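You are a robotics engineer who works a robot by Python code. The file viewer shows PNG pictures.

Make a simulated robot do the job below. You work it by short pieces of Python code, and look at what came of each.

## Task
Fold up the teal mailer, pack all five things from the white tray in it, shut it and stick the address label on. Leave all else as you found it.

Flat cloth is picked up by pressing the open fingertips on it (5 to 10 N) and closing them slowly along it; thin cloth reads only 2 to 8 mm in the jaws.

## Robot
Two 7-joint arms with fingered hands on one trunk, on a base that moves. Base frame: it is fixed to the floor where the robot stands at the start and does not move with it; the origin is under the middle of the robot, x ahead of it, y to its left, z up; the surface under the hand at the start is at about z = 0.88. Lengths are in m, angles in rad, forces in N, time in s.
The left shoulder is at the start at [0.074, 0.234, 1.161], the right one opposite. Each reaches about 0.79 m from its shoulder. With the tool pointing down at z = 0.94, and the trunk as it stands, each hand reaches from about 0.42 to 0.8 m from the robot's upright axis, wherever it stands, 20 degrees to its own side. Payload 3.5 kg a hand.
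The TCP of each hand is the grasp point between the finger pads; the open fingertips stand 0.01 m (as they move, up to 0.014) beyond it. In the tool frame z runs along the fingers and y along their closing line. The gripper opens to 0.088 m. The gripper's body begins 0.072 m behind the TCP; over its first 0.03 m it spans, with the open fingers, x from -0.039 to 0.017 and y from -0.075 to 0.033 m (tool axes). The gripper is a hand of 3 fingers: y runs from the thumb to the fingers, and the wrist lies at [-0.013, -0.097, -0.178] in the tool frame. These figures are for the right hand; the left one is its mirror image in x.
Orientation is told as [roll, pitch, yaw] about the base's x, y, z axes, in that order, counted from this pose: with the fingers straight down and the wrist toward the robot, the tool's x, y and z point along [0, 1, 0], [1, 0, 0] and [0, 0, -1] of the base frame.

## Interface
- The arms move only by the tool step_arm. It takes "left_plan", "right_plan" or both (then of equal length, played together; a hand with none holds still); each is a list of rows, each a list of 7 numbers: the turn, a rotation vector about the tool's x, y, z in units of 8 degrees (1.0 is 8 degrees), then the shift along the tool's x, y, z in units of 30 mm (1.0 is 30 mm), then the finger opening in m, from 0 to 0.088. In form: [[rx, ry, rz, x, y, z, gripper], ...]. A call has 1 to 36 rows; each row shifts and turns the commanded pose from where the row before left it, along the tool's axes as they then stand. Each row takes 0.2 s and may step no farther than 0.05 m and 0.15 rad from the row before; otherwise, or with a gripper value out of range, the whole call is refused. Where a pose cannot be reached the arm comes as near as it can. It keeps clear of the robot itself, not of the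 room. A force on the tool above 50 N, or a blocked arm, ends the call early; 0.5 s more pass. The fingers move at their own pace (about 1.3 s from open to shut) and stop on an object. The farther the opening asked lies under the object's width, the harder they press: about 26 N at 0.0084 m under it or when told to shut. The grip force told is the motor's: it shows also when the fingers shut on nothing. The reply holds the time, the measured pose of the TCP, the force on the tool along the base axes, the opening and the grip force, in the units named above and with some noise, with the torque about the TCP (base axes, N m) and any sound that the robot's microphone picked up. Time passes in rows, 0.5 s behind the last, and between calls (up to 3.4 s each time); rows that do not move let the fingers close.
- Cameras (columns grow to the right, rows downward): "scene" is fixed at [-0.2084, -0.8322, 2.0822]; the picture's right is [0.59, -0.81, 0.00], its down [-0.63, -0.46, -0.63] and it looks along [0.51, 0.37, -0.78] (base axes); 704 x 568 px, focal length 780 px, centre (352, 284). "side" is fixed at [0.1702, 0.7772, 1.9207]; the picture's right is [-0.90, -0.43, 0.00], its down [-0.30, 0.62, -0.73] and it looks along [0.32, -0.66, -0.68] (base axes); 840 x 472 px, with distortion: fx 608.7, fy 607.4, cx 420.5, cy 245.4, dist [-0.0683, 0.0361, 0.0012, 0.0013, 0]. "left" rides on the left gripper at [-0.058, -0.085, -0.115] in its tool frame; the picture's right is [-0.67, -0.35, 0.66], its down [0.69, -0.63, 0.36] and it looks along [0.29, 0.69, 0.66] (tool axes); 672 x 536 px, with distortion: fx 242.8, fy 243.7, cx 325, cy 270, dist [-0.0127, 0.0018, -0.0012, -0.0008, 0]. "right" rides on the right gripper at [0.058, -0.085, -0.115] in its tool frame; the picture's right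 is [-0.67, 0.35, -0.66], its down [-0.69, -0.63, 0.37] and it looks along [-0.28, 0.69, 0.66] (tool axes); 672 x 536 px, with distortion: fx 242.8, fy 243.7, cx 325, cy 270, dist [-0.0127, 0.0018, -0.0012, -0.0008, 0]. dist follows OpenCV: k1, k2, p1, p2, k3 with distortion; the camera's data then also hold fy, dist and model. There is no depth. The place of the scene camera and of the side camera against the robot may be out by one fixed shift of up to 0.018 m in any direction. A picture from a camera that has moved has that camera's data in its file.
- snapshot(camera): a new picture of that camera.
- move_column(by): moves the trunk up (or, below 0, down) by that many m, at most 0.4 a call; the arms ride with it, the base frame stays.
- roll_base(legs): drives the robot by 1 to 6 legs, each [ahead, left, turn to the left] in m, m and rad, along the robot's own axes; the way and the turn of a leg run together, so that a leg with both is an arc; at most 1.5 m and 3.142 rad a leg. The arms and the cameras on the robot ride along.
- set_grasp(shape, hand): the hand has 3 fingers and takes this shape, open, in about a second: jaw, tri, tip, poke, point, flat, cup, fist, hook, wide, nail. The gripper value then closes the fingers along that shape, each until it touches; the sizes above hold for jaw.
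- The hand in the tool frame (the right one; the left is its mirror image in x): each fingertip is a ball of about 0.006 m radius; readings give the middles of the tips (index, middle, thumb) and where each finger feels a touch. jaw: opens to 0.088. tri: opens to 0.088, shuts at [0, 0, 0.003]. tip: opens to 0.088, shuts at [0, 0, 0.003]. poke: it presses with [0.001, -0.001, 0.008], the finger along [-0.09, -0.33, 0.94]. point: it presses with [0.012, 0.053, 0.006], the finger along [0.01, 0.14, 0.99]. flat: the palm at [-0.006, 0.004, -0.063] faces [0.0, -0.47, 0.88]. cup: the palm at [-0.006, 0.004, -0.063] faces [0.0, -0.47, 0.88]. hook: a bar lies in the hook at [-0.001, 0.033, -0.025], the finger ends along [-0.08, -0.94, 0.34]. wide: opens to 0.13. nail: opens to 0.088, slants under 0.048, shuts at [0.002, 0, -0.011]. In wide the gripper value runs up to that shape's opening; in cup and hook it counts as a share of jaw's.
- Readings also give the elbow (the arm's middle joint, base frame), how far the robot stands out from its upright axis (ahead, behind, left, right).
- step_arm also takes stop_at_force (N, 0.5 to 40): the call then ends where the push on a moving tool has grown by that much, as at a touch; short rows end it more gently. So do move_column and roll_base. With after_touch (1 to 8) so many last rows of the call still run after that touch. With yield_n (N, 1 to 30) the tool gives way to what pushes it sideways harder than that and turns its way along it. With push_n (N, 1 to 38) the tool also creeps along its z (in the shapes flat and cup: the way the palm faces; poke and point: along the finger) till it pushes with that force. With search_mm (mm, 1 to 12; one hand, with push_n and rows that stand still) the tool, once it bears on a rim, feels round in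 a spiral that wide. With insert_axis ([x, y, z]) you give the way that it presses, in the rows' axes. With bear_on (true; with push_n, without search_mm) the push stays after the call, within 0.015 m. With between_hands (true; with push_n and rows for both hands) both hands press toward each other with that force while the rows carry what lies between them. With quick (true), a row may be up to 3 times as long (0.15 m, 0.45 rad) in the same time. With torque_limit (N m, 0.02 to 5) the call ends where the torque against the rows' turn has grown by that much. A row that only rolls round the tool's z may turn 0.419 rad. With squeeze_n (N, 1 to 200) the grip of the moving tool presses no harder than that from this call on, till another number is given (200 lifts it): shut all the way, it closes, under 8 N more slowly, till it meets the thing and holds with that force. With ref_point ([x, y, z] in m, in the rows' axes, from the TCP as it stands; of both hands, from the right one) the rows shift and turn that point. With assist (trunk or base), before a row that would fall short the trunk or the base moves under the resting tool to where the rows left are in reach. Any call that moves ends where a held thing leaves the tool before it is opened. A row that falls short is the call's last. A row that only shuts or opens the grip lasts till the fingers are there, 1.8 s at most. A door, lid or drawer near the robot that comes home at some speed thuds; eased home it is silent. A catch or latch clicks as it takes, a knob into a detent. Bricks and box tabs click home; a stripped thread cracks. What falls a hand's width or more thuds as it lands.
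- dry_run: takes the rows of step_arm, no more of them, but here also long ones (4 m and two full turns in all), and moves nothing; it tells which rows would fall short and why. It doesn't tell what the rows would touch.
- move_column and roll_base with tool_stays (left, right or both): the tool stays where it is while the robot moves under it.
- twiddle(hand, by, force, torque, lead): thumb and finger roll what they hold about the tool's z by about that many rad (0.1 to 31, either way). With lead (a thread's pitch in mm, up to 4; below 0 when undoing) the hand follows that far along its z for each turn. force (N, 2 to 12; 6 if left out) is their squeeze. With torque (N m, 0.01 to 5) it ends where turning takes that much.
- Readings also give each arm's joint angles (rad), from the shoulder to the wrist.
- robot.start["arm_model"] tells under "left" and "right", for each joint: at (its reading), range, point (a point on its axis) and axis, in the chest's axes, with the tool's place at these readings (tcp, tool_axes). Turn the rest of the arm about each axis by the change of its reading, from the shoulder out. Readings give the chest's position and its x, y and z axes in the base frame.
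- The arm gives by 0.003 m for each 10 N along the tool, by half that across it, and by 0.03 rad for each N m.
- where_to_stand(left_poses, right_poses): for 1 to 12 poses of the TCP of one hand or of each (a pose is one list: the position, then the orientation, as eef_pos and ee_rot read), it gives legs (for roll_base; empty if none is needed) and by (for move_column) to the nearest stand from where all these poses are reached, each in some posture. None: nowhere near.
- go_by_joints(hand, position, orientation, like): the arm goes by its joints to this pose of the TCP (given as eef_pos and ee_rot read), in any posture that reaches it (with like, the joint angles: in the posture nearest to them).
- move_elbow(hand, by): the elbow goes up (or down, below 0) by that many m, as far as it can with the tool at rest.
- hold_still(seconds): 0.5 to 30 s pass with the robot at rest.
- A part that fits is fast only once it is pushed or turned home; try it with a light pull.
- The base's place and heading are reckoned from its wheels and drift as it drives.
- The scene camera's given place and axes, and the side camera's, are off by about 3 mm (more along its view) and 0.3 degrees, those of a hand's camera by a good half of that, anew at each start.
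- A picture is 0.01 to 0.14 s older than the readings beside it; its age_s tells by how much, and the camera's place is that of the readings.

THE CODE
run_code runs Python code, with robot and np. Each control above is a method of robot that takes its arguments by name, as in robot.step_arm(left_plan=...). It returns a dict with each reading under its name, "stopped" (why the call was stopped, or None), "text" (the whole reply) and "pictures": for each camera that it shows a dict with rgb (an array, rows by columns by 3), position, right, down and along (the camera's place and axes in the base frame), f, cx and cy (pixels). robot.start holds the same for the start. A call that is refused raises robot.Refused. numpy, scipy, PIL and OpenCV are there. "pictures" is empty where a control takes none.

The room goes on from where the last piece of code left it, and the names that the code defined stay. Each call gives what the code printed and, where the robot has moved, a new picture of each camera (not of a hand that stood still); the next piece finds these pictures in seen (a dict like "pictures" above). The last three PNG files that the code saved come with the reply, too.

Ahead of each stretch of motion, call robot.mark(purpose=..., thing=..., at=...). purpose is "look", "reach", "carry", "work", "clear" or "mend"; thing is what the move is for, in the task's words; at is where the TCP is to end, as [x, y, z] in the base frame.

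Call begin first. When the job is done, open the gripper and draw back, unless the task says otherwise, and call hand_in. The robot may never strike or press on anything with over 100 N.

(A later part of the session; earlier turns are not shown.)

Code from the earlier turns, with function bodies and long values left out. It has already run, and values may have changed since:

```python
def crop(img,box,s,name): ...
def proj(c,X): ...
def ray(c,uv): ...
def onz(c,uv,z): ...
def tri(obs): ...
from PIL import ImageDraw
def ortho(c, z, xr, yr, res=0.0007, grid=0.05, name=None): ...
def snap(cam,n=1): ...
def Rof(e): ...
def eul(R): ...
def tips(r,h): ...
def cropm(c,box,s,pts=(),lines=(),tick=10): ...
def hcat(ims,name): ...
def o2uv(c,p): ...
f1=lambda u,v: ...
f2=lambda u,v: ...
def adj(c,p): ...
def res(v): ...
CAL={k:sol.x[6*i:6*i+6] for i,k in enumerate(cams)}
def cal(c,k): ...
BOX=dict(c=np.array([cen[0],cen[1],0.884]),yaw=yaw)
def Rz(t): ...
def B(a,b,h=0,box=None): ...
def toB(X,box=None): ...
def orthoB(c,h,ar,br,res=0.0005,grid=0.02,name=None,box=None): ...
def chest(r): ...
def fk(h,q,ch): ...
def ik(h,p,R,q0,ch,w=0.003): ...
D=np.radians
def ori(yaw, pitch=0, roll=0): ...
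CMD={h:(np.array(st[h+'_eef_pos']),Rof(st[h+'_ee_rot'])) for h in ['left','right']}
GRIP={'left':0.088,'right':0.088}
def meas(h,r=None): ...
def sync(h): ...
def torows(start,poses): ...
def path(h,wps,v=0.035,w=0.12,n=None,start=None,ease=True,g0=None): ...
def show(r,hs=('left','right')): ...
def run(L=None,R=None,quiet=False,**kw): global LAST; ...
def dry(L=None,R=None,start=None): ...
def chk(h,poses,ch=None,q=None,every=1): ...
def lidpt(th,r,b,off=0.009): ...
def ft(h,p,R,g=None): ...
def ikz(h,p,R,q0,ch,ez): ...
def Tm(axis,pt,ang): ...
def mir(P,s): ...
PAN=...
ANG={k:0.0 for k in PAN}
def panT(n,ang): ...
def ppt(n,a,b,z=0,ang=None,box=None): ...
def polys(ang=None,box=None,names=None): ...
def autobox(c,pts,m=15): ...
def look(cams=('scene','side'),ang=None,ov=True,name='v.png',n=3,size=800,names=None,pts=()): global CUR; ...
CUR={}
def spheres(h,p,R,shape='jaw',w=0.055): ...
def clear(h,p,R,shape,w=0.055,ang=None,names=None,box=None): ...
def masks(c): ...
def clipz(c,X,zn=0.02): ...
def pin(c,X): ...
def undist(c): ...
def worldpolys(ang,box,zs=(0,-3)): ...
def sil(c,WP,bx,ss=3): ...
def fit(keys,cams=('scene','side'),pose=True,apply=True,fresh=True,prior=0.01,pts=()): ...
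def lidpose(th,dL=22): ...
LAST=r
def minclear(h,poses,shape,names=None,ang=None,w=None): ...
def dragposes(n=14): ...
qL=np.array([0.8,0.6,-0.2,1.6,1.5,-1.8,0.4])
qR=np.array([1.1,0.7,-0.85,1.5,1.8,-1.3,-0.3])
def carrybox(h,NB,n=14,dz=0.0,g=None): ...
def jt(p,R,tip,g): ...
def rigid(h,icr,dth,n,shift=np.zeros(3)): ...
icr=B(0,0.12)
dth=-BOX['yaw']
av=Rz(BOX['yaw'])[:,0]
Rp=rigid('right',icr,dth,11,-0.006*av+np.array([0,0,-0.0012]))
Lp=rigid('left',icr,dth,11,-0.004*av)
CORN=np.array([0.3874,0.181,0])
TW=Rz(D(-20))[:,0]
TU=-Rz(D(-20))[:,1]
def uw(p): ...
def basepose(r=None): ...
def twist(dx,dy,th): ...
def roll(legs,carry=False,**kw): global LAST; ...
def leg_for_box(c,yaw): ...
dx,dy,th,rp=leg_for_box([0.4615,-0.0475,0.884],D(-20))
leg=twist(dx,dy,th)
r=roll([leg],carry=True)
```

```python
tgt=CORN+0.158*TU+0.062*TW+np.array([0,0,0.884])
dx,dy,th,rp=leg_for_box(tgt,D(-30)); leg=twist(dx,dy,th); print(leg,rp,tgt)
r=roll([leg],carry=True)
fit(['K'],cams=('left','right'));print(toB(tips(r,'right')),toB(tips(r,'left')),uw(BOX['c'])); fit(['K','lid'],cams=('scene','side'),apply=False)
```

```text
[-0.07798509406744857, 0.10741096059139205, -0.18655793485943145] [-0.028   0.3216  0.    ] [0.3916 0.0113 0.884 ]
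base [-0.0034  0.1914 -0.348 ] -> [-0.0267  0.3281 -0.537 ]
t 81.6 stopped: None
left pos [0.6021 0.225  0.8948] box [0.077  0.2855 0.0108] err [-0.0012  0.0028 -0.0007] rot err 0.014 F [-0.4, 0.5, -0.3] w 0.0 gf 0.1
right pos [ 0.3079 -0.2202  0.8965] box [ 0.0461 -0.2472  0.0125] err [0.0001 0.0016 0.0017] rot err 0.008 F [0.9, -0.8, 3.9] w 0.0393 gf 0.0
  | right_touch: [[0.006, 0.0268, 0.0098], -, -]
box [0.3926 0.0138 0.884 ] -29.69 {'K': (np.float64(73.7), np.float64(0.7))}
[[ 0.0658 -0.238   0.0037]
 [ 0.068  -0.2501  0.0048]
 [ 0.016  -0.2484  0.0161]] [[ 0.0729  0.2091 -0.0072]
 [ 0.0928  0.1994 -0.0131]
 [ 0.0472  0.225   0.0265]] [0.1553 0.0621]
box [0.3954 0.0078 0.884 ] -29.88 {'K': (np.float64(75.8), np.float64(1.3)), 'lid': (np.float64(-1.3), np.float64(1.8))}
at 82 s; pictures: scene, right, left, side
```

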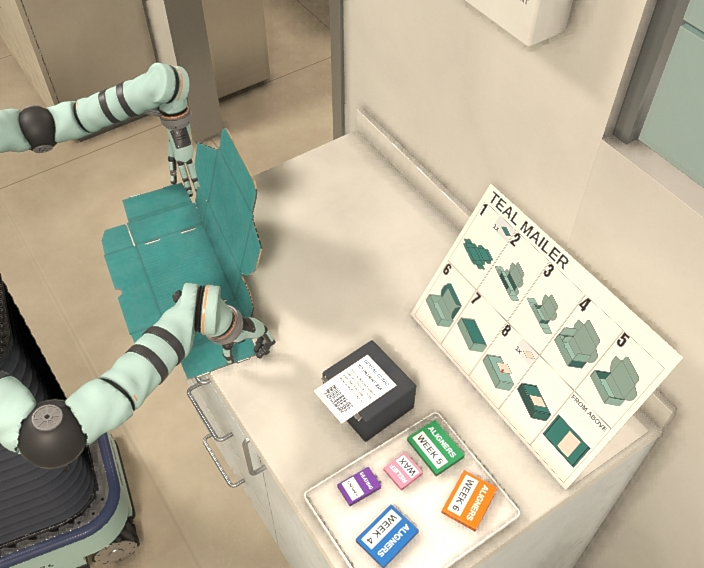

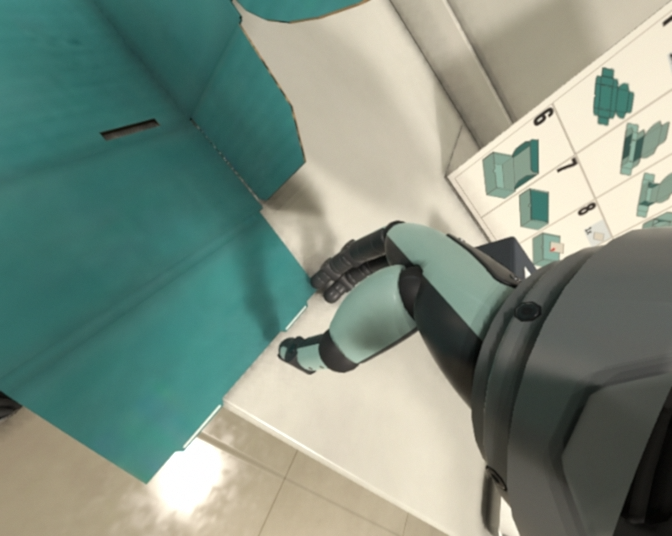

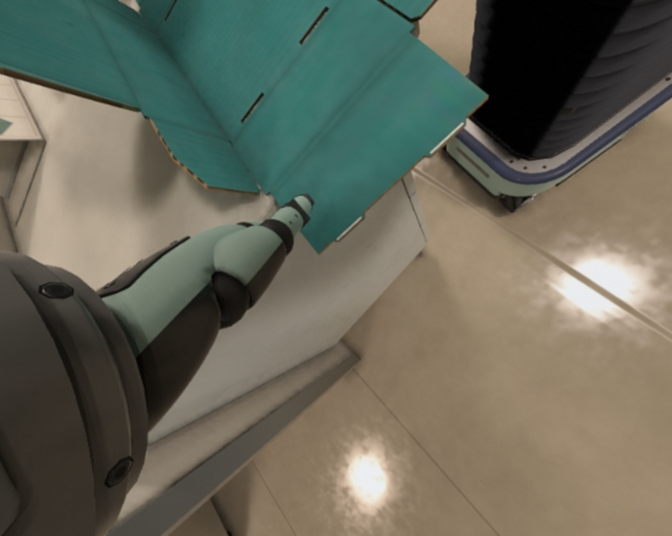

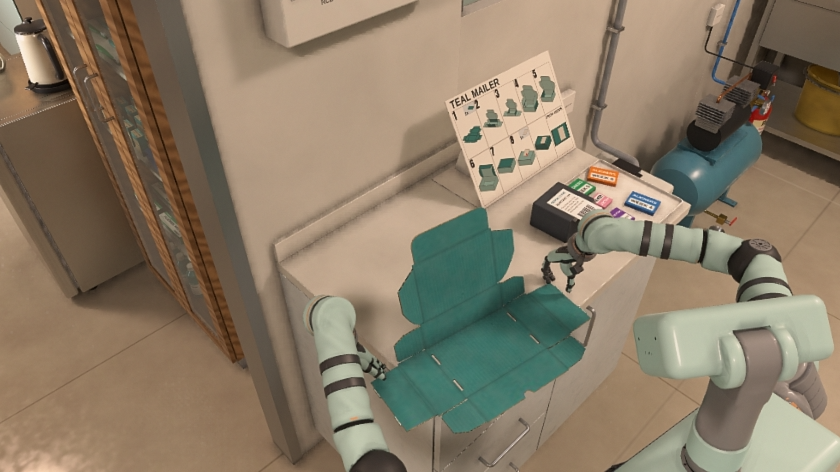

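```python
DR=dict(R=np.eye(3),t=np.zeros(3))
def cal(c,k):
    c=adj(c,CAL[k])
    if k in('scene','side'):
        c['position']=DR['R']@c['position']+DR['t']
        for a in('right','down','along'): c[a]=DR['R']@c[a]
    return c
def W(p): return DR['R']@np.array(p,float)+DR['t']
def setdrift(bh,bf):
    Q=Rz(bh['yaw']-bf['yaw']); t=bh['c']-Q@bf['c']; DR['t']=Q@DR['t']+t; DR['R']=Q@DR['R']
def uw(p): d=DR['R'].T@(np.array(p)-DR['t'])-CORN; return np.array([d@TU,d@TW])
bh=dict(BOX); setdrift(bh,dict(c=np.array([0.3954,0.0078,0.884]),yaw=D(-29.88)))
fit(['K','lid','dL'],cams=('scene','side','left','right')); by=np.degrees(BOX['yaw']); print(uw(BOX['c']))
def tableclear(h,poses,shape,w=0.055):
    best=(1e9,)
    for i,p in enumerate(poses):
        c,r=spheres(h,p[0],p[1],shape,p[2] if len(p)>2 and p[2] is not None else w)
        for j,(x,rr) in enumerate(zip(c,r)):
            u,d=uw(x); dd=np.linalg.norm([max(0,-u),max(0,-d),max(0,x[2]-0.881)])-rr
            if dd<best[0]: best=(round(dd,4),'sphere',j,'row',i)
    return best
RH4=ori(by+82,0,-2); H4=B(0.022,-0.052,0.002)
Rp=path('right',[(B(0.046,-0.24,0.035),ori(by+12,-10),0.045),(B(0.02,-0.13,0.045),ori(by+60,0,-4),0.06),(B(0.022,-0.054,0.018),RH4,0.065)],v=0.025)+[(B(0.022,-0.052,h),RH4,0.065) for h in (0.012,0.007,0.004,0.002)]
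print(minclear('right',Rp,'jaw',['K','lid','dR','eKR','tuck'])); qr=chk('right',Rp,every=7)
def fpose(th,r=0.047,b=0.05):
    R=ori(by+np.interp(th,[0,90],[-42,-25]),np.interp(th,[0,60,140],[-5,-8,-15])); t=D(th)
    def P_(off): return ft('left',B(-0.071-r*np.cos(t)-off*np.sin(t),b,-0.0015+r*np.sin(t)-off*np.cos(t)),R)
    off=0.05
    while min(v[0] for v in clear('left',*P_(off)[:2],'flat',ang=dict(F=th),names=['F']).values())>0.3: off-=0.001
    return P_(off),off
for th in (0,30,60,90,120,140):
    p,off=fpose(th); print(th,round(off,3),clear('left',*p[:2],'flat',ang=dict(F=th),names=['F','eFL']),tableclear('left',[p],'flat'))
RF=fpose(0)[0][1]
Lp=path('left',[ft('left',B(0.087,0.225,0.03),ori(by-85,-22)),ft('left',B(-0.04,0.18,0.065),ori(by-68,-15)),ft('left',B(-0.155,0.09,0.03),ori(by-48,-8)),ft('left',B(-0.16,0.078,-0.02),RF),ft('left',B(-0.12,0.052,-0.034),RF)],v=0.028)
print(minclear('left',Lp[3:],'flat'),tableclear('left',Lp,'flat'))
ql=chk('left',Lp,every=5); chk('left',[fpose(t)[0] for t in range(0,141,20)],q=ql,every=2)
```

```text
box [0.3926 0.0136 0.884 ] -29.71 {'K': (np.float64(74.1), np.float64(0.5)), 'lid': (np.float64(1.0), np.float64(0.7)), 'dL': (np.float64(21.8), np.float64(0.9))}
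[0.1602 0.0667]
(6.7, 'eKR', 'sphere', 19, 'row', 5)
0 err 0.000 0.00 [ 1.15  1.19 -1.03  1.58  1.61 -1.28  0.88] elbow [-0.037 -0.207  1.125]
7 err 0.000 0.00 [ 1.08  1.14 -0.89  1.69  1.78 -1.15  0.14] elbow [-0.033 -0.204  1.108]
14 err 0.000 0.00 [ 1.14  0.81 -0.91  1.46  2.02 -1.31 -0.39] elbow [ 0.048 -0.166  1.067]
17 err 0.000 0.00 [ 1.13  0.8  -0.91  1.45  2.   -1.3  -0.41] elbow [ 0.047 -0.164  1.061]
0 0.042 {'F': (0.2, 14), 'eFL': (9.6, 13)} (np.float64(0.0244), 'sphere', 18, 'row', 0)
30 0.019 {'F': (-0.6, 16), 'eFL': (23.5, 14)} (np.float64(0.0288), 'sphere', 18, 'row', 0)
60 0.015 {'F': (-0.4, 18), 'eFL': (31.3, 15)} (np.float64(0.0341), 'sphere', 18, 'row', 0)
90 0.016 {'F': (-0.3, 18), 'eFL': (38.9, 16)} (np.float64(0.042), 'sphere', 18, 'row', 0)
120 0.015 {'F': (-0.5, 18), 'eFL': (40.8, 17)} (np.float64(0.0429), 'sphere', 18, 'row', 0)
140 0.014 {'F': (0.2, 18), 'eFL': (41.4, 17)} (np.float64(0.0355), 'sphere', 18, 'row', 0)
(-3.1, 'F', 'sphere', 14, 'row', 16) (np.float64(0.0192), 'sphere', 18, 'row', 0)
0 err 0.000 0.00 [ 1.13  0.46 -0.21  1.02  1.68 -2.33 -0.3 ] elbow [0.42  0.421 1.031]
5 err 0.000 0.00 [ 0.93  0.71 -0.27  1.6   2.07 -2.37  0.25] elbow [0.422 0.514 1.014]
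10 err 0.000 0.00 [ 0.72  0.79 -0.35  2.27  1.96 -2.19  0.87] elbow [0.397 0.566 0.985]
13 err 0.005 0.02 [ 0.53  0.38 -0.36  2.47  2.01 -2.81  1.45] elbow [0.313 0.505 0.894]
14 err 0.010 0.04 [ 0.48  0.32 -0.42  2.47  1.9  -2.82  1.47] elbow [0.293 0.498 0.882]
15 err 0.011 0.04 [ 0.31  0.12 -0.42  2.47  1.61 -2.82  1.25] elbow [0.218 0.484 0.854]
16 err 0.004 0.01 [-0.06 -0.36 -0.36  2.47  0.83 -2.48  0.35] elbow [0.057 0.423 0.868]
19 err 0.000 0.00 [ 0.05 -0.29 -0.36  2.31  0.74 -2.27  0.35] elbow [0.091 0.425 0.86 ]
0 err 0.000 0.00 [ 0.05 -0.26 -0.37  2.28  0.72 -2.21  0.34] elbow [0.095 0.433 0.857]
2 err 0.000 0.00 [ 0.19 -0.36 -0.43  2.37  0.88 -2.7   0.82] elbow [0.109 0.387 0.871]
3 err 0.003 0.02 [ 0.26 -0.36 -0.44  2.35  0.95 -2.82  1.02] elbow [0.123 0.377 0.874]
4 err 0.009 0.06 [ 0.32 -0.36 -0.44  2.31  0.92 -2.82  1.09] elbow [0.133 0.369 0.877]
5 err 0.013 0.08 [ 0.38 -0.36 -0.4   2.26  0.93 -2.82  1.13] elbow [0.147 0.359 0.882]
6 err 0.015 0.09 [ 0.46 -0.36 -0.33  2.18  0.95 -2.82  1.13] elbow [0.162 0.349 0.888]
7 err 0.014 0.08 [ 0.52 -0.36 -0.26  2.1   0.97 -2.82  1.12] elbow [0.175 0.34  0.894]
at 82 s; pictures: none, as the robot has not moved
```

```python
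cp,cR=chest(LAST); hd=basepose()[2]
def fpose(th,r=0.05,b=0.045):
    R=ori(by+np.interp(th,[0,90],[-45,-35]),np.interp(th,[0,60,140],[-10,-15,-18])); t=D(th)
    def P_(off): return ft('left',B(-0.071-r*np.cos(t)-off*np.sin(t),b,-0.0015+r*np.sin(t)-off*np.cos(t)),R)
    off=0.06
    while min(v[0] for v in clear('left',*P_(off)[:2],'flat',ang=dict(F=th),names=['F']).values())>0.3: off-=0.001
    return P_(off),off
tests={'Fpre':('left',ft('left',B(-0.15,0.07,0.01),ori(by-45,-10))),'Fstart':('left',fpose(0)[0]),'F50':('left',fpose(50)[0]),'Fend':('left',fpose(140)[0]),
'earK':('left',ft('left',B(0.10,0.155,0.035),ori(by-80,-10))),
'sideL':('left',(B(0,0.27,0.0),ori(by-75,15))),
'pinchL':('left',(B(0,0.105,0.035),ori(by-90,0))),
'hold':('right',(H4,RH4)),
'earKR':('right',ft('right',B(0.10,-0.155,0.035),ori(by+80,-10))),
'sideR':('right',ft('right',B(-0.05,-0.225,-0.02),ori(by+40,0))),
'pinchR':('right',(B(0,-0.105,0.035),ori(by+90,0)))}
for dx,dy,dz in [(0,0,0.07),(0,0,0.12),(-0.04,0,0.0),(-0.03,-0.03,0.05)]:
    print('---',dx,dy,dz); c2=(cp+Rz(hd)@np.array([dx,dy,dz]),cR)
    for n,(h,p) in tests.items():
        q,e,er=ikz(h,p[0],p[1],qL if h=='left' else qR,c2,1.02+dz); print('%-8s %.3f %.2f'%(n,e,er),q.round(2))
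```

```text
--- 0 0 0.07
Fpre     0.000 0.00 [ 0.96  0.86 -1.28  2.39  1.08 -1.58  1.42]
Fstart   0.000 0.00 [ 1.05  0.76 -1.47  2.14  0.93 -1.34  1.38]
F50      0.000 0.00 [ 1.05  0.71 -1.19  2.25  1.32 -1.78  1.54]
Fend     0.000 0.00 [ 1.08  0.62 -1.01  1.98  1.51 -1.88  1.42]
earK     0.000 0.00 [ 1.07  0.53 -0.46  0.98  1.75 -1.77 -0.48]
sideL    0.000 0.00 [ 0.74  0.99 -0.76  1.44  2.25 -1.04 -0.91]
pinchL   0.000 0.00 [ 1.07  0.6  -0.86  1.39  1.9  -1.38 -0.4 ]
hold     0.000 0.00 [ 1.01  0.7  -0.89  1.33  1.9  -1.24 -0.55]
earKR    0.000 0.00 [ 1.08  0.48  0.05  0.73  1.53 -2.06 -0.75]
sideR    0.000 0.00 [ 0.11  1.17 -0.32  1.89  1.53 -0.9  -0.12]
pinchR   0.000 0.00 [ 0.94  0.78 -0.7   1.4   2.08 -1.54 -0.6 ]
--- 0 0 0.12
Fpre     0.000 0.00 [ 0.99  0.84 -1.47  2.28  0.88 -1.39  1.42]
Fstart   0.000 0.00 [ 1.09  0.7  -1.65  2.01  0.77 -1.16  1.43]
F50      0.000 0.00 [ 1.07  0.71 -1.37  2.16  1.13 -1.57  1.51]
Fend     0.000 0.00 [ 1.09  0.64 -1.17  1.92  1.35 -1.65  1.35]
earK     0.000 0.00 [ 1.08  0.54 -0.65  0.86  1.8  -1.55 -0.65]
sideL    0.000 0.00 [ 0.8   0.97 -0.97  1.31  2.41 -0.91 -1.15]
pinchL   0.000 0.00 [ 1.09  0.6  -1.03  1.3   1.93 -1.19 -0.56]
hold     0.000 0.00 [ 1.04  0.68 -1.07  1.21  1.97 -1.05 -0.72]
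earKR    0.000 0.00 [ 1.09  0.47 -0.03  0.54  1.47 -1.84 -0.96]
sideR    0.000 0.00 [ 0.2   1.18 -0.55  1.78  1.49 -0.69 -0.22]
pinchR   0.000 0.00 [ 0.96  0.78 -0.87  1.3   2.09 -1.35 -0.77]
--- -0.04 0 0.0
Fpre     0.000 0.00 [ 0.95  0.81 -0.94  2.36  1.44 -1.82  1.34]
Fstart   0.000 0.00 [ 1.01  0.76 -1.15  2.15  1.23 -1.56  1.23]
F50      0.000 0.00 [ 1.06  0.64 -0.89  2.19  1.62 -2.05  1.51]
Fend     0.000 0.00 [ 1.11  0.51 -0.74  1.87  1.72 -2.21  1.42]
earK     0.000 0.00 [ 1.3   0.25  0.27  0.68  1.24 -2.14 -0.55]
sideL    0.000 0.00 [ 0.82  0.89 -0.53  1.36  2.2  -1.33 -0.68]
pinchL   0.000 0.00 [ 1.12  0.42 -0.49  1.23  1.88 -1.81 -0.29]
hold     0.000 0.00 [ 1.07  0.55 -0.55  1.19  1.87 -1.62 -0.44]
earKR    0.003 0.02 [ 1.42  0.49  0.25  0.27  1.22 -1.98 -0.93]
sideR    0.000 0.00 [ 0.25  1.14 -0.18  1.88  1.67 -1.19 -0.  ]
pinchR   0.000 0.00 [ 1.03  0.6  -0.37  1.23  2.07 -1.97 -0.41]
--- -0.03 -0.03 0.05
Fpre     0.000 0.00 [ 0.86  0.94 -1.06  2.37  1.22 -1.58  1.21]
Fstart   0.000 0.00 [ 0.96  0.85 -1.28  2.14  1.05 -1.34  1.17]
F50      0.000 0.00 [ 0.99  0.78 -1.02  2.23  1.42 -1.8   1.39]
Fend     0.000 0.00 [ 1.05  0.66 -0.88  1.94  1.58 -1.93  1.3 ]
earK     0.000 0.00 [ 1.19  0.28  0.23  0.7   1.25 -2.06 -0.66]
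sideL    0.000 0.00 [ 0.79  0.94 -0.65  1.28  2.31 -1.23 -0.9 ]
pinchL   0.000 0.00 [ 1.07  0.57 -0.7   1.27  1.95 -1.56 -0.45]
hold     0.000 0.00 [ 1.08  0.56 -0.79  1.16  1.87 -1.36 -0.53]
earKR    0.001 0.00 [ 1.29  0.39  0.26  0.42  1.2  -1.96 -0.9 ]
sideR    0.000 0.00 [ 0.28  1.15 -0.41  1.89  1.49 -0.97  0.03]
pinchR   0.000 0.00 [ 1.02  0.64 -0.62  1.25  2.04 -1.66 -0.55]
at 82 s; pictures: none, as the robot has not moved
```

```python
robot.mark(purpose='clear',thing='teal mailer: back edges',at=[float(x) for x in CMD['right'][0]+np.array([0,0,0.08])])
r=robot.move_column(by=0.08); LAST=r; sync('left'); sync('right'); show(r); print(r['chest position'],r['chest axes'])
fit(['K','lid'],cams=('scene','side','left','right')); by=np.degrees(BOX['yaw'])
Rp=path('right',[(B(0.015,-0.13,0.06),ori(by+60,0,-4),0.06),(B(0.022,-0.054,0.018),RH4,0.065)],v=0.028)+[(B(0.022,-0.052,h),RH4,0.065) for h in (0.012,0.007,0.004,0.002)]
print(minclear('right',Rp,'jaw',['K','lid','dR','eKR','tuck'])); qr=chk('right',Rp,every=7)
f0,off=fpose(0); RF=f0[1]; print(off)
Lp=path('left',[ft('left',B(-0.05,0.15,0.06),ori(by-66,-16)),ft('left',B(-0.146,0.07,0.018),ori(by-50,-10)),ft('left',B(-0.146,0.066,-0.02),RF),ft('left',B(-0.122,0.046,-0.003-off-0.002),RF)],v=0.026)
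print(minclear('left',Lp,'flat'),tableclear('left',Lp,'flat'))
ql=chk('left',Lp,every=4); chk('left',[fpose(t)[0] for t in range(0,141,20)],q=ql,every=2)
r=dry(L=Lp+[fpose(t)[0][:2]+(0.088,) for t in range(0,141,20)])
```

```text
t 83.1 stopped: None
left pos [0.6022 0.2231 0.9721] box [0.0783 0.2858 0.0881] err [0. 0. 0.] rot err 0.0 F [0.4, 0.3, -0.6] w 0.0 gf 0.1
right pos [ 0.3074 -0.2216  0.9745] box [ 0.0426 -0.2465  0.0905] err [0. 0. 0.] rot err 0.0 F [-0.8, 1.0, 0.4] w 0.04 gf 0.0
[-0.0358, 0.3291, 1.2305] [[0.8585, -0.5089, -0.0628], [0.51, 0.8602, 0.0006], [0.0537, -0.0325, 0.998]]
box [0.3926 0.0141 0.884 ] -29.96 {'K': (np.float64(73.3), np.float64(0.5)), 'lid': (np.float64(2.0), np.float64(0.7))}
(27.3, 'K', 'sphere', 20, 'row', 17)
0 err 0.000 0.00 [ 1.03  1.06 -0.94  1.47  1.57 -1.33  0.82] elbow [-0.041 -0.191  1.181]
7 err 0.000 0.00 [ 0.91  0.97 -0.85  1.57  1.67 -1.13  0.04] elbow [-0.04  -0.18   1.142]
14 err 0.000 0.00 [ 0.98  0.61 -0.87  1.18  1.92 -1.28 -0.61] elbow [ 0.046 -0.123  1.101]
17 err 0.000 0.00 [ 0.97  0.59 -0.87  1.16  1.91 -1.27 -0.64] elbow [ 0.046 -0.119  1.096]
0.044999999999999984
(0.2, 'F', 'sphere', 17, 'row', 14) (np.float64(0.0288), 'sphere', 18, 'row', 17)
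0 err 0.000 0.00 [ 1.12  0.48 -0.42  0.9   1.69 -2.11 -0.4 ] elbow [0.407 0.43  1.132]
4 err 0.000 0.00 [ 0.81  0.64 -0.44  1.57  1.81 -2.1   0.12] elbow [0.389 0.517 1.075]
8 err 0.000 0.00 [ 0.59  0.65 -0.47  2.    1.66 -2.01  0.5 ] elbow [0.353 0.559 1.033]
12 err 0.000 0.00 [ 0.41  0.52 -0.64  2.25  1.3  -2.    0.83] elbow [0.297 0.559 0.984]
16 err 0.000 0.00 [ 0.32  0.42 -0.76  2.07  0.93 -1.74  0.76] elbow [0.258 0.549 0.96 ]
17 err 0.000 0.00 [ 0.33  0.4  -0.76  2.02  0.92 -1.72  0.74] elbow [0.26  0.542 0.96 ]
0 err 0.000 0.00 [ 0.34  0.4  -0.76  2.03  0.93 -1.73  0.75] elbow [0.261 0.54  0.96 ]
2 err 0.000 0.00 [ 0.45  0.34 -0.71  2.15  1.19 -2.17  1.11] elbow [0.279 0.505 0.969]
4 err 0.000 0.00 [ 0.59  0.31 -0.68  2.1   1.39 -2.35  1.35] elbow [0.306 0.473 0.989]
6 err 0.000 0.00 [ 0.67  0.29 -0.63  1.96  1.42 -2.34  1.3 ] elbow [0.319 0.453 1.004]
7 err 0.000 0.00 [ 0.69  0.28 -0.62  1.87  1.38 -2.28  1.21] elbow [0.321 0.446 1.007]
every row is in reach
left fingertips at the last pose, as now bent (base frame): [[0.366, 0.077, 0.93], [0.388, 0.074, 0.927], [0.335, 0.086, 0.961]]
at 83 s; pictures: scene, right, left, side
```

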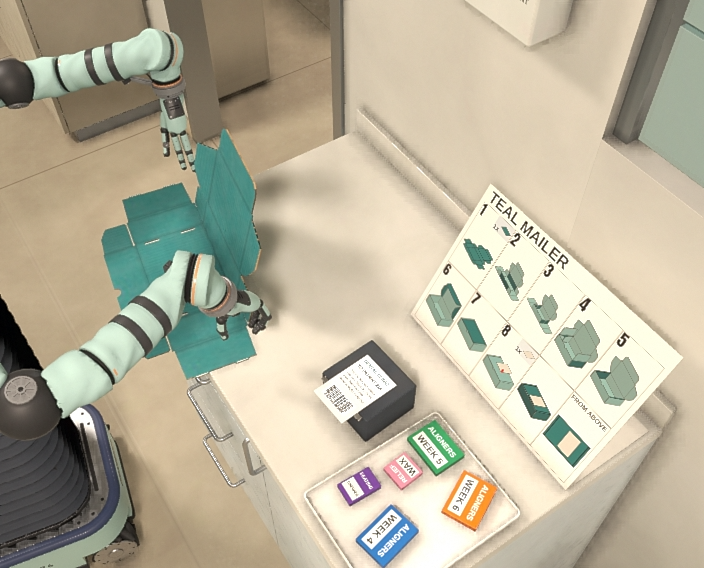

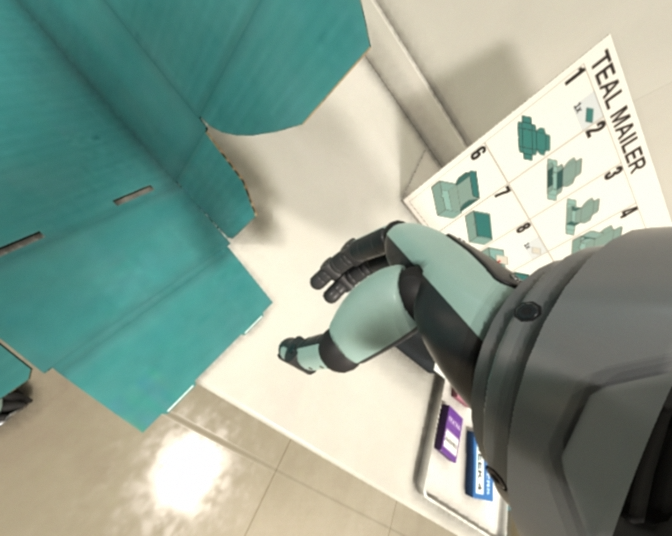

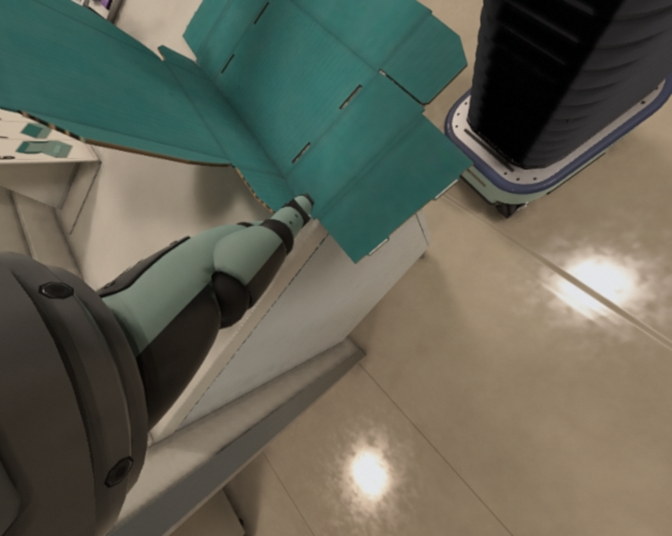

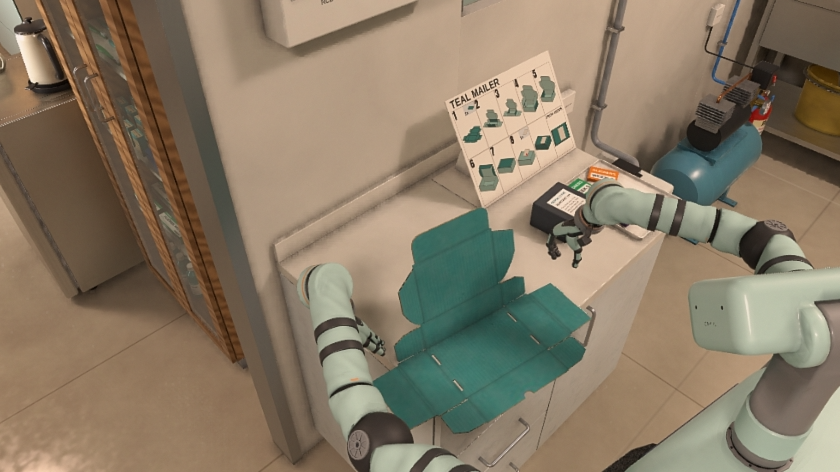

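```python
Lp=path('left',[ft('left',B(-0.05,0.15,0.06),ori(by-66,-16)),ft('left',B(-0.152,0.072,0.02),ori(by-50,-10)),ft('left',B(-0.153,0.068,-0.028),RF),ft('left',B(-0.124,0.047,-0.054),RF)],v=0.026)
print(minclear('left',Lp,'flat'),tableclear('left',Lp,'flat'))
robot.mark(purpose='reach',thing='teal mailer: under the front wall',at=[float(x) for x in Lp[-1][0]])
r=run(L=Lp,R=Rp)
fit(['K','lid','F'],cams=('scene','side','left','right'))
```

```text
(2.8, 'F', 'sphere', 18, 'row', 14) (np.float64(0.0306), 'sphere', 18, 'row', 18)
t 88.2 stopped: None
left pos [0.2853 0.2023 0.832 ] box [-0.187   0.1095 -0.052 ] err [-0.0012  0.0031  0.0027] rot err 0.004 F [-0.3, -1.1, 0.0] w 0.0 gf 0.1
right pos [ 0.3849 -0.0402  0.8927] box [ 0.0204 -0.0509  0.0087] err [-0.0008  0.0018  0.0067] rot err 0.007 F [-0.1, -0.1, 8.8] w 0.0638 gf 0.1
  | right_touch: [-, [-0.006, 0.0397, 0.0098], [0.0034, -0.0434, 0.0098]]
  | left joints allow a turn about the tool's z of: [4.887, -1.222]
  | right joints allow a turn about the tool's z of: [3.142, -0.698]
box [0.3917 0.0144 0.884 ] -30.14 {'K': (np.float64(75.4), np.float64(0.8)), 'lid': (np.float64(-0.9), np.float64(1.1)), 'F': (np.float64(0.2), np.float64(0.5))}
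at 88 s; pictures: scene, right, left, side
```

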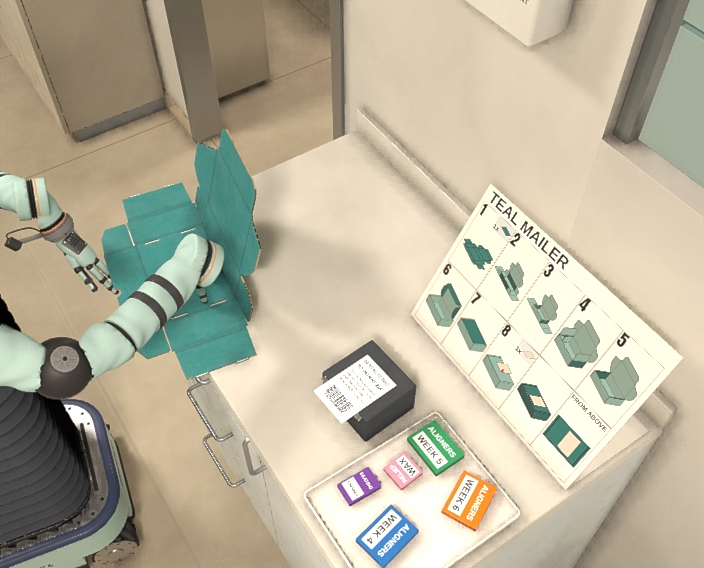

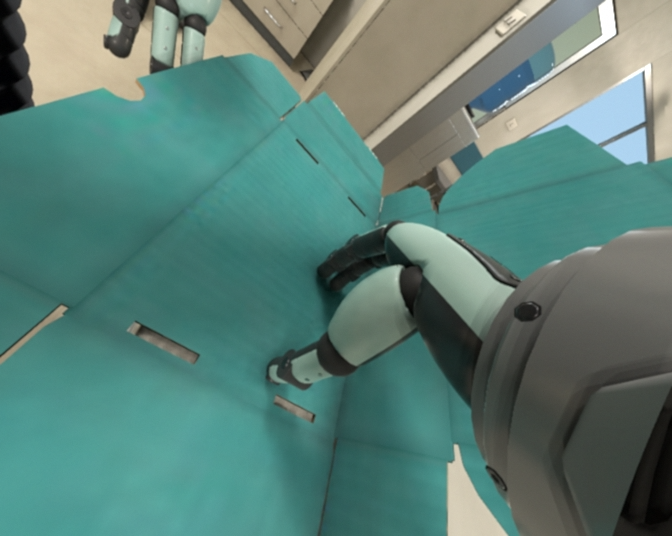

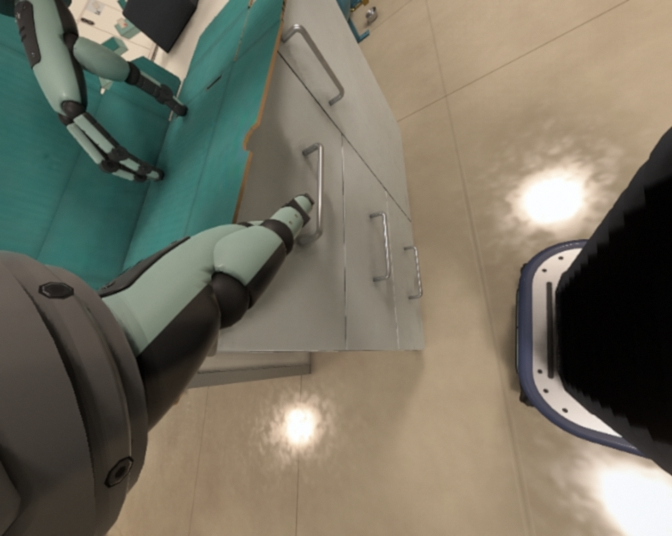

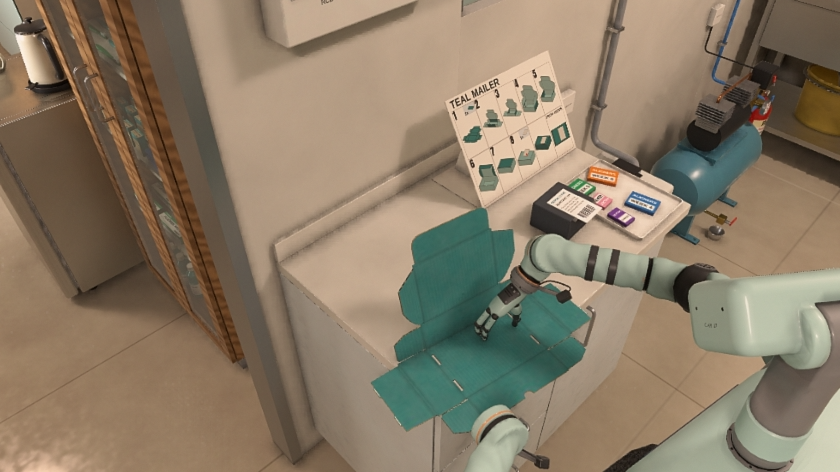

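```python
by=np.degrees(BOX['yaw'])
Lp=path('left',[fpose(t)[0] for t in list(range(10,131,10))+[134]],v=0.012)
pr,Rr=CMD['right']; Rp=[(pr-np.array([0,0,d]),Rr,0.065) for d in (0.001,0.002)]
robot.mark(purpose='work',thing='teal mailer: fold the front wall up and crease it',at=[float(x) for x in fpose(144)[0][0]])
r=run(L=Lp,R=Rp)
ANG.update(F=130); fit(['F'],cams=('scene','side','left','right'))
look(('scene','right'))
```

```text
t 91.8 stopped: None
left pos [0.3357 0.1567 0.9407] box [-0.1199  0.0949  0.0567] err [-0.0023  0.0029  0.0009] rot err 0.006 F [-2.9, 3.0, -0.3] w 0.0 gf 0.1
right pos [ 0.386  -0.0407  0.8925] box [ 0.0227 -0.0505  0.0085] err [0.0003 0.0013 0.0085] rot err 0.006 F [2.3, 0.6, 13.1] w 0.0614 gf 0.4
  | left_touch: [-, [0.0113, 0.0962, -0.0169], -]
  | right_touch: [[0.0076, 0.0383, 0.009], [-0.0062, 0.0369, 0.0102], [0.0023, -0.0404, 0.0098]]
  | left joints allow a turn about the tool's z of: [2.094, -0.524]
  | right joints allow a turn about the tool's z of: [3.142, -0.698]
box [0.4044 0.0133 0.884 ] -35.46 {'F': (np.float64(153.8), np.float64(8.3))}
at 92 s; pictures: scene, left, side, v.png
```

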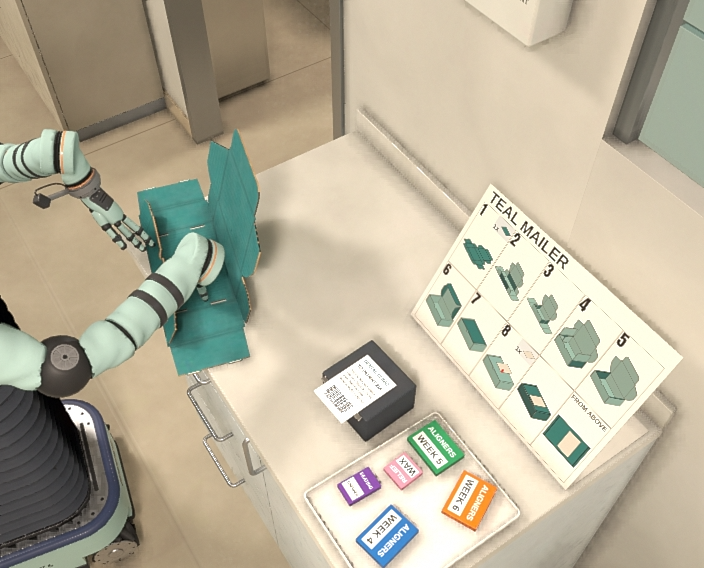

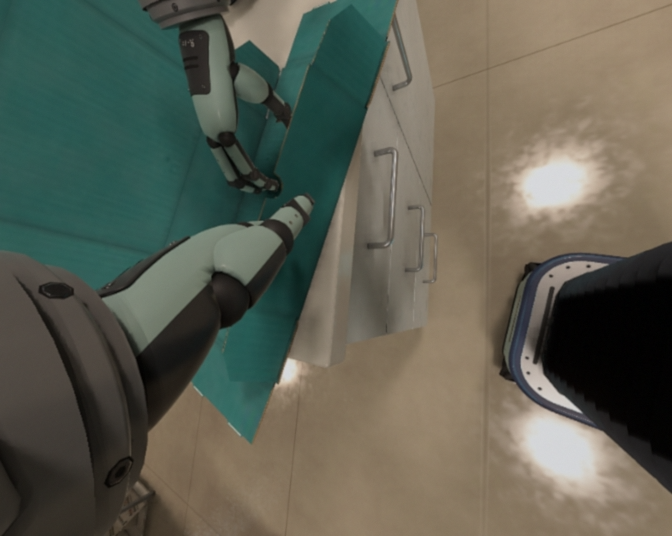

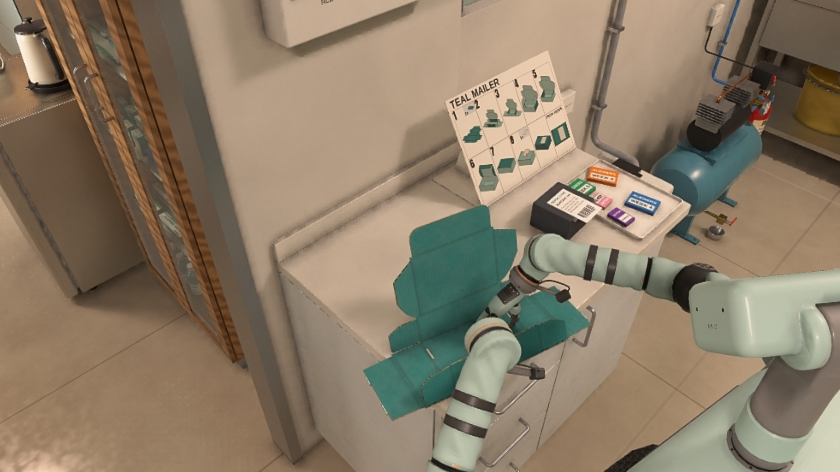

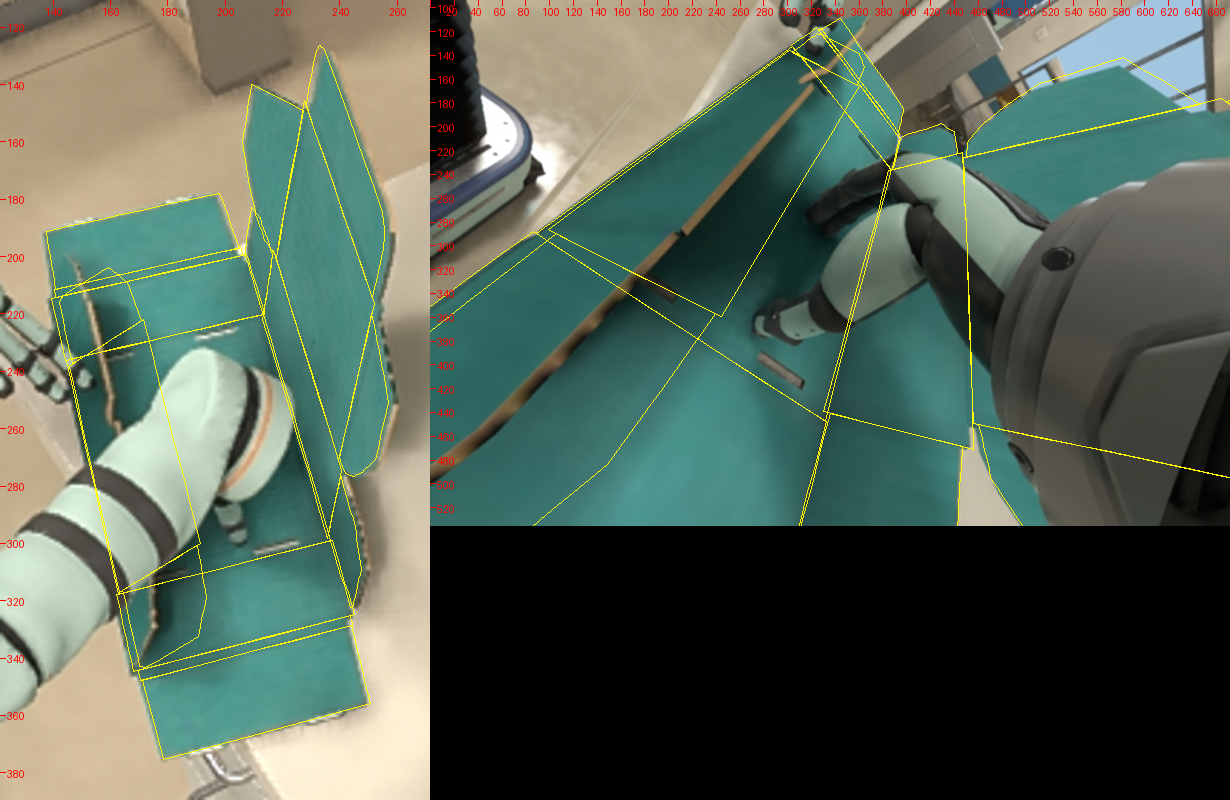

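```python
def cand(key,vals,pan,cams=('scene','right'),size=800,name='v.png',edge=None,fresh=False,m=25):
    ims=[]; cols=[(255,0,0),(255,255,0),(0,128,255),(255,0,255),(255,255,255)]
    for k in cams:
        if fresh: CUR[k]=cal(snap(k,3),k)
        c=CUR[k]; Ls=[]
        for v in vals:
            a=dict(ANG); a[key]=v; Ls.append([np.array([ppt(n,x,y,-1.5,a) for x,y in PAN[n][3]+PAN[n][3][:1]]) for n in pan])
        bx=autobox(c,sum(Ls,[]),m); s=size/max(bx[2]-bx[0],bx[3]-bx[1]); im=cropm(c,bx,s,tick=20); d=ImageDraw.Draw(im)
        for i,(v,L) in enumerate(zip(vals,Ls)):
            for Pq in L:
                Q=np.concatenate([np.linspace(Pq[j],Pq[j+1],8) for j in range(len(Pq)-1)]); d.line([tuple(q) for q in (proj(c,Q)-np.array(bx[:2])+.5)*s],fill=cols[i])
            d.text((30,25+12*i),f'{key}={v}',fill=cols[i])
        ims.append(im)
    hcat(ims,name)
ANG.update(F=122); fit(['K'],cams=('scene','side','left','right'))
cand('F',[112,122,132],['F'],cams=('left','right'))
print(toB(tips(LAST,'left')),toB(tips(LAST,'right')),uw(BOX['c']))
```

```text
box [0.4043 0.013  0.884 ] -35.36 {'K': (np.float64(75.3), np.float64(0.2))}
[[-0.0749  0.0296  0.0493]
 [-0.056   0.0395  0.0448]
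 [-0.107   0.0187  0.0801]] [[ 0.0136 -0.0192  0.0051]
 [ 0.0262 -0.0176  0.0064]
 [ 0.0159 -0.0889  0.0058]] [0.1567 0.078 ]
at 92 s; pictures: v.png
```

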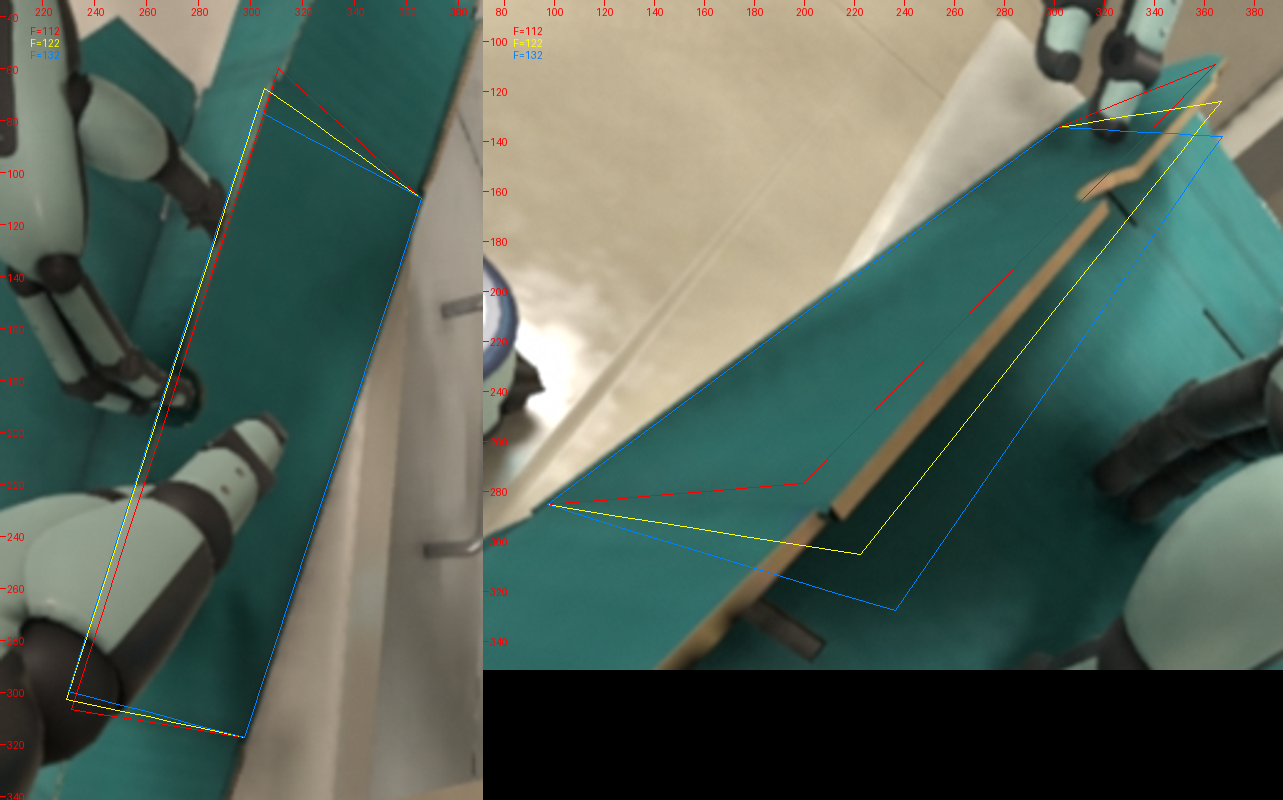

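```python
by=np.degrees(BOX['yaw']); ANG.update(F=117)
def fpose2(th,r,b=0.032):
    R=ori(by-32,-20); t=D(th)
    def P_(off): return ft('left',B(-0.071-r*np.cos(t)-off*np.sin(t),b,-0.0015+r*np.sin(t)-off*np.cos(t)),R)
    off=0.06
    while min(v[0] for v in clear('left',*P_(off)[:2],'flat',ang=dict(F=th),names=['F']).values())>0.3: off-=0.001
    return P_(off)
Lp=[(CMD['left'][0],CMD['left'][1],0.088)]+path('left',[fpose2(128,0.054),fpose2(136,0.052),fpose2(146,0.05)],v=0.006)
pr,Rr=CMD['right']; Rp=[(pr-np.array([0,0,d]),Rr,0.065) for d in (0.002,0.0035)]
r=run(L=Lp,R=Rp); ANG.update(F=135)
fit(['K'],cams=('scene','side','left','right'))
cand('F',[128,136,144],['F'],cams=('right',))
```

```text
t 94.0 stopped: None
left pos [0.3559 0.1423 0.9388] box [-0.1143  0.0774  0.0548] err [-0.004   0.0038  0.0026] rot err 0.017 F [-4.3, 5.6, 5.8] w 0.0 gf 0.0
right pos [ 0.3851 -0.0401  0.8927] box [ 0.0151 -0.0545  0.0087] err [-0.0006  0.0019  0.0122] rot err 0.007 F [1.0, -1.8, 20.1] w 0.0621 gf 0.1
  | left_touch: [-, [0.0132, 0.0973, -0.0178], -]
  | right_touch: [[0.0072, 0.0381, 0.0091], [-0.0061, 0.0383, 0.0106], [0.0022, -0.04, 0.0105]]
  | left joints allow a turn about the tool's z of: [1.92, -0.698]
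  | right joints allow a turn about the tool's z of: [3.142, -0.698]
box [0.4039 0.0137 0.884 ] -35.62 {'K': (np.float64(75.1), np.float64(0.2))}
at 94 s; pictures: scene, left, side, v.png
```

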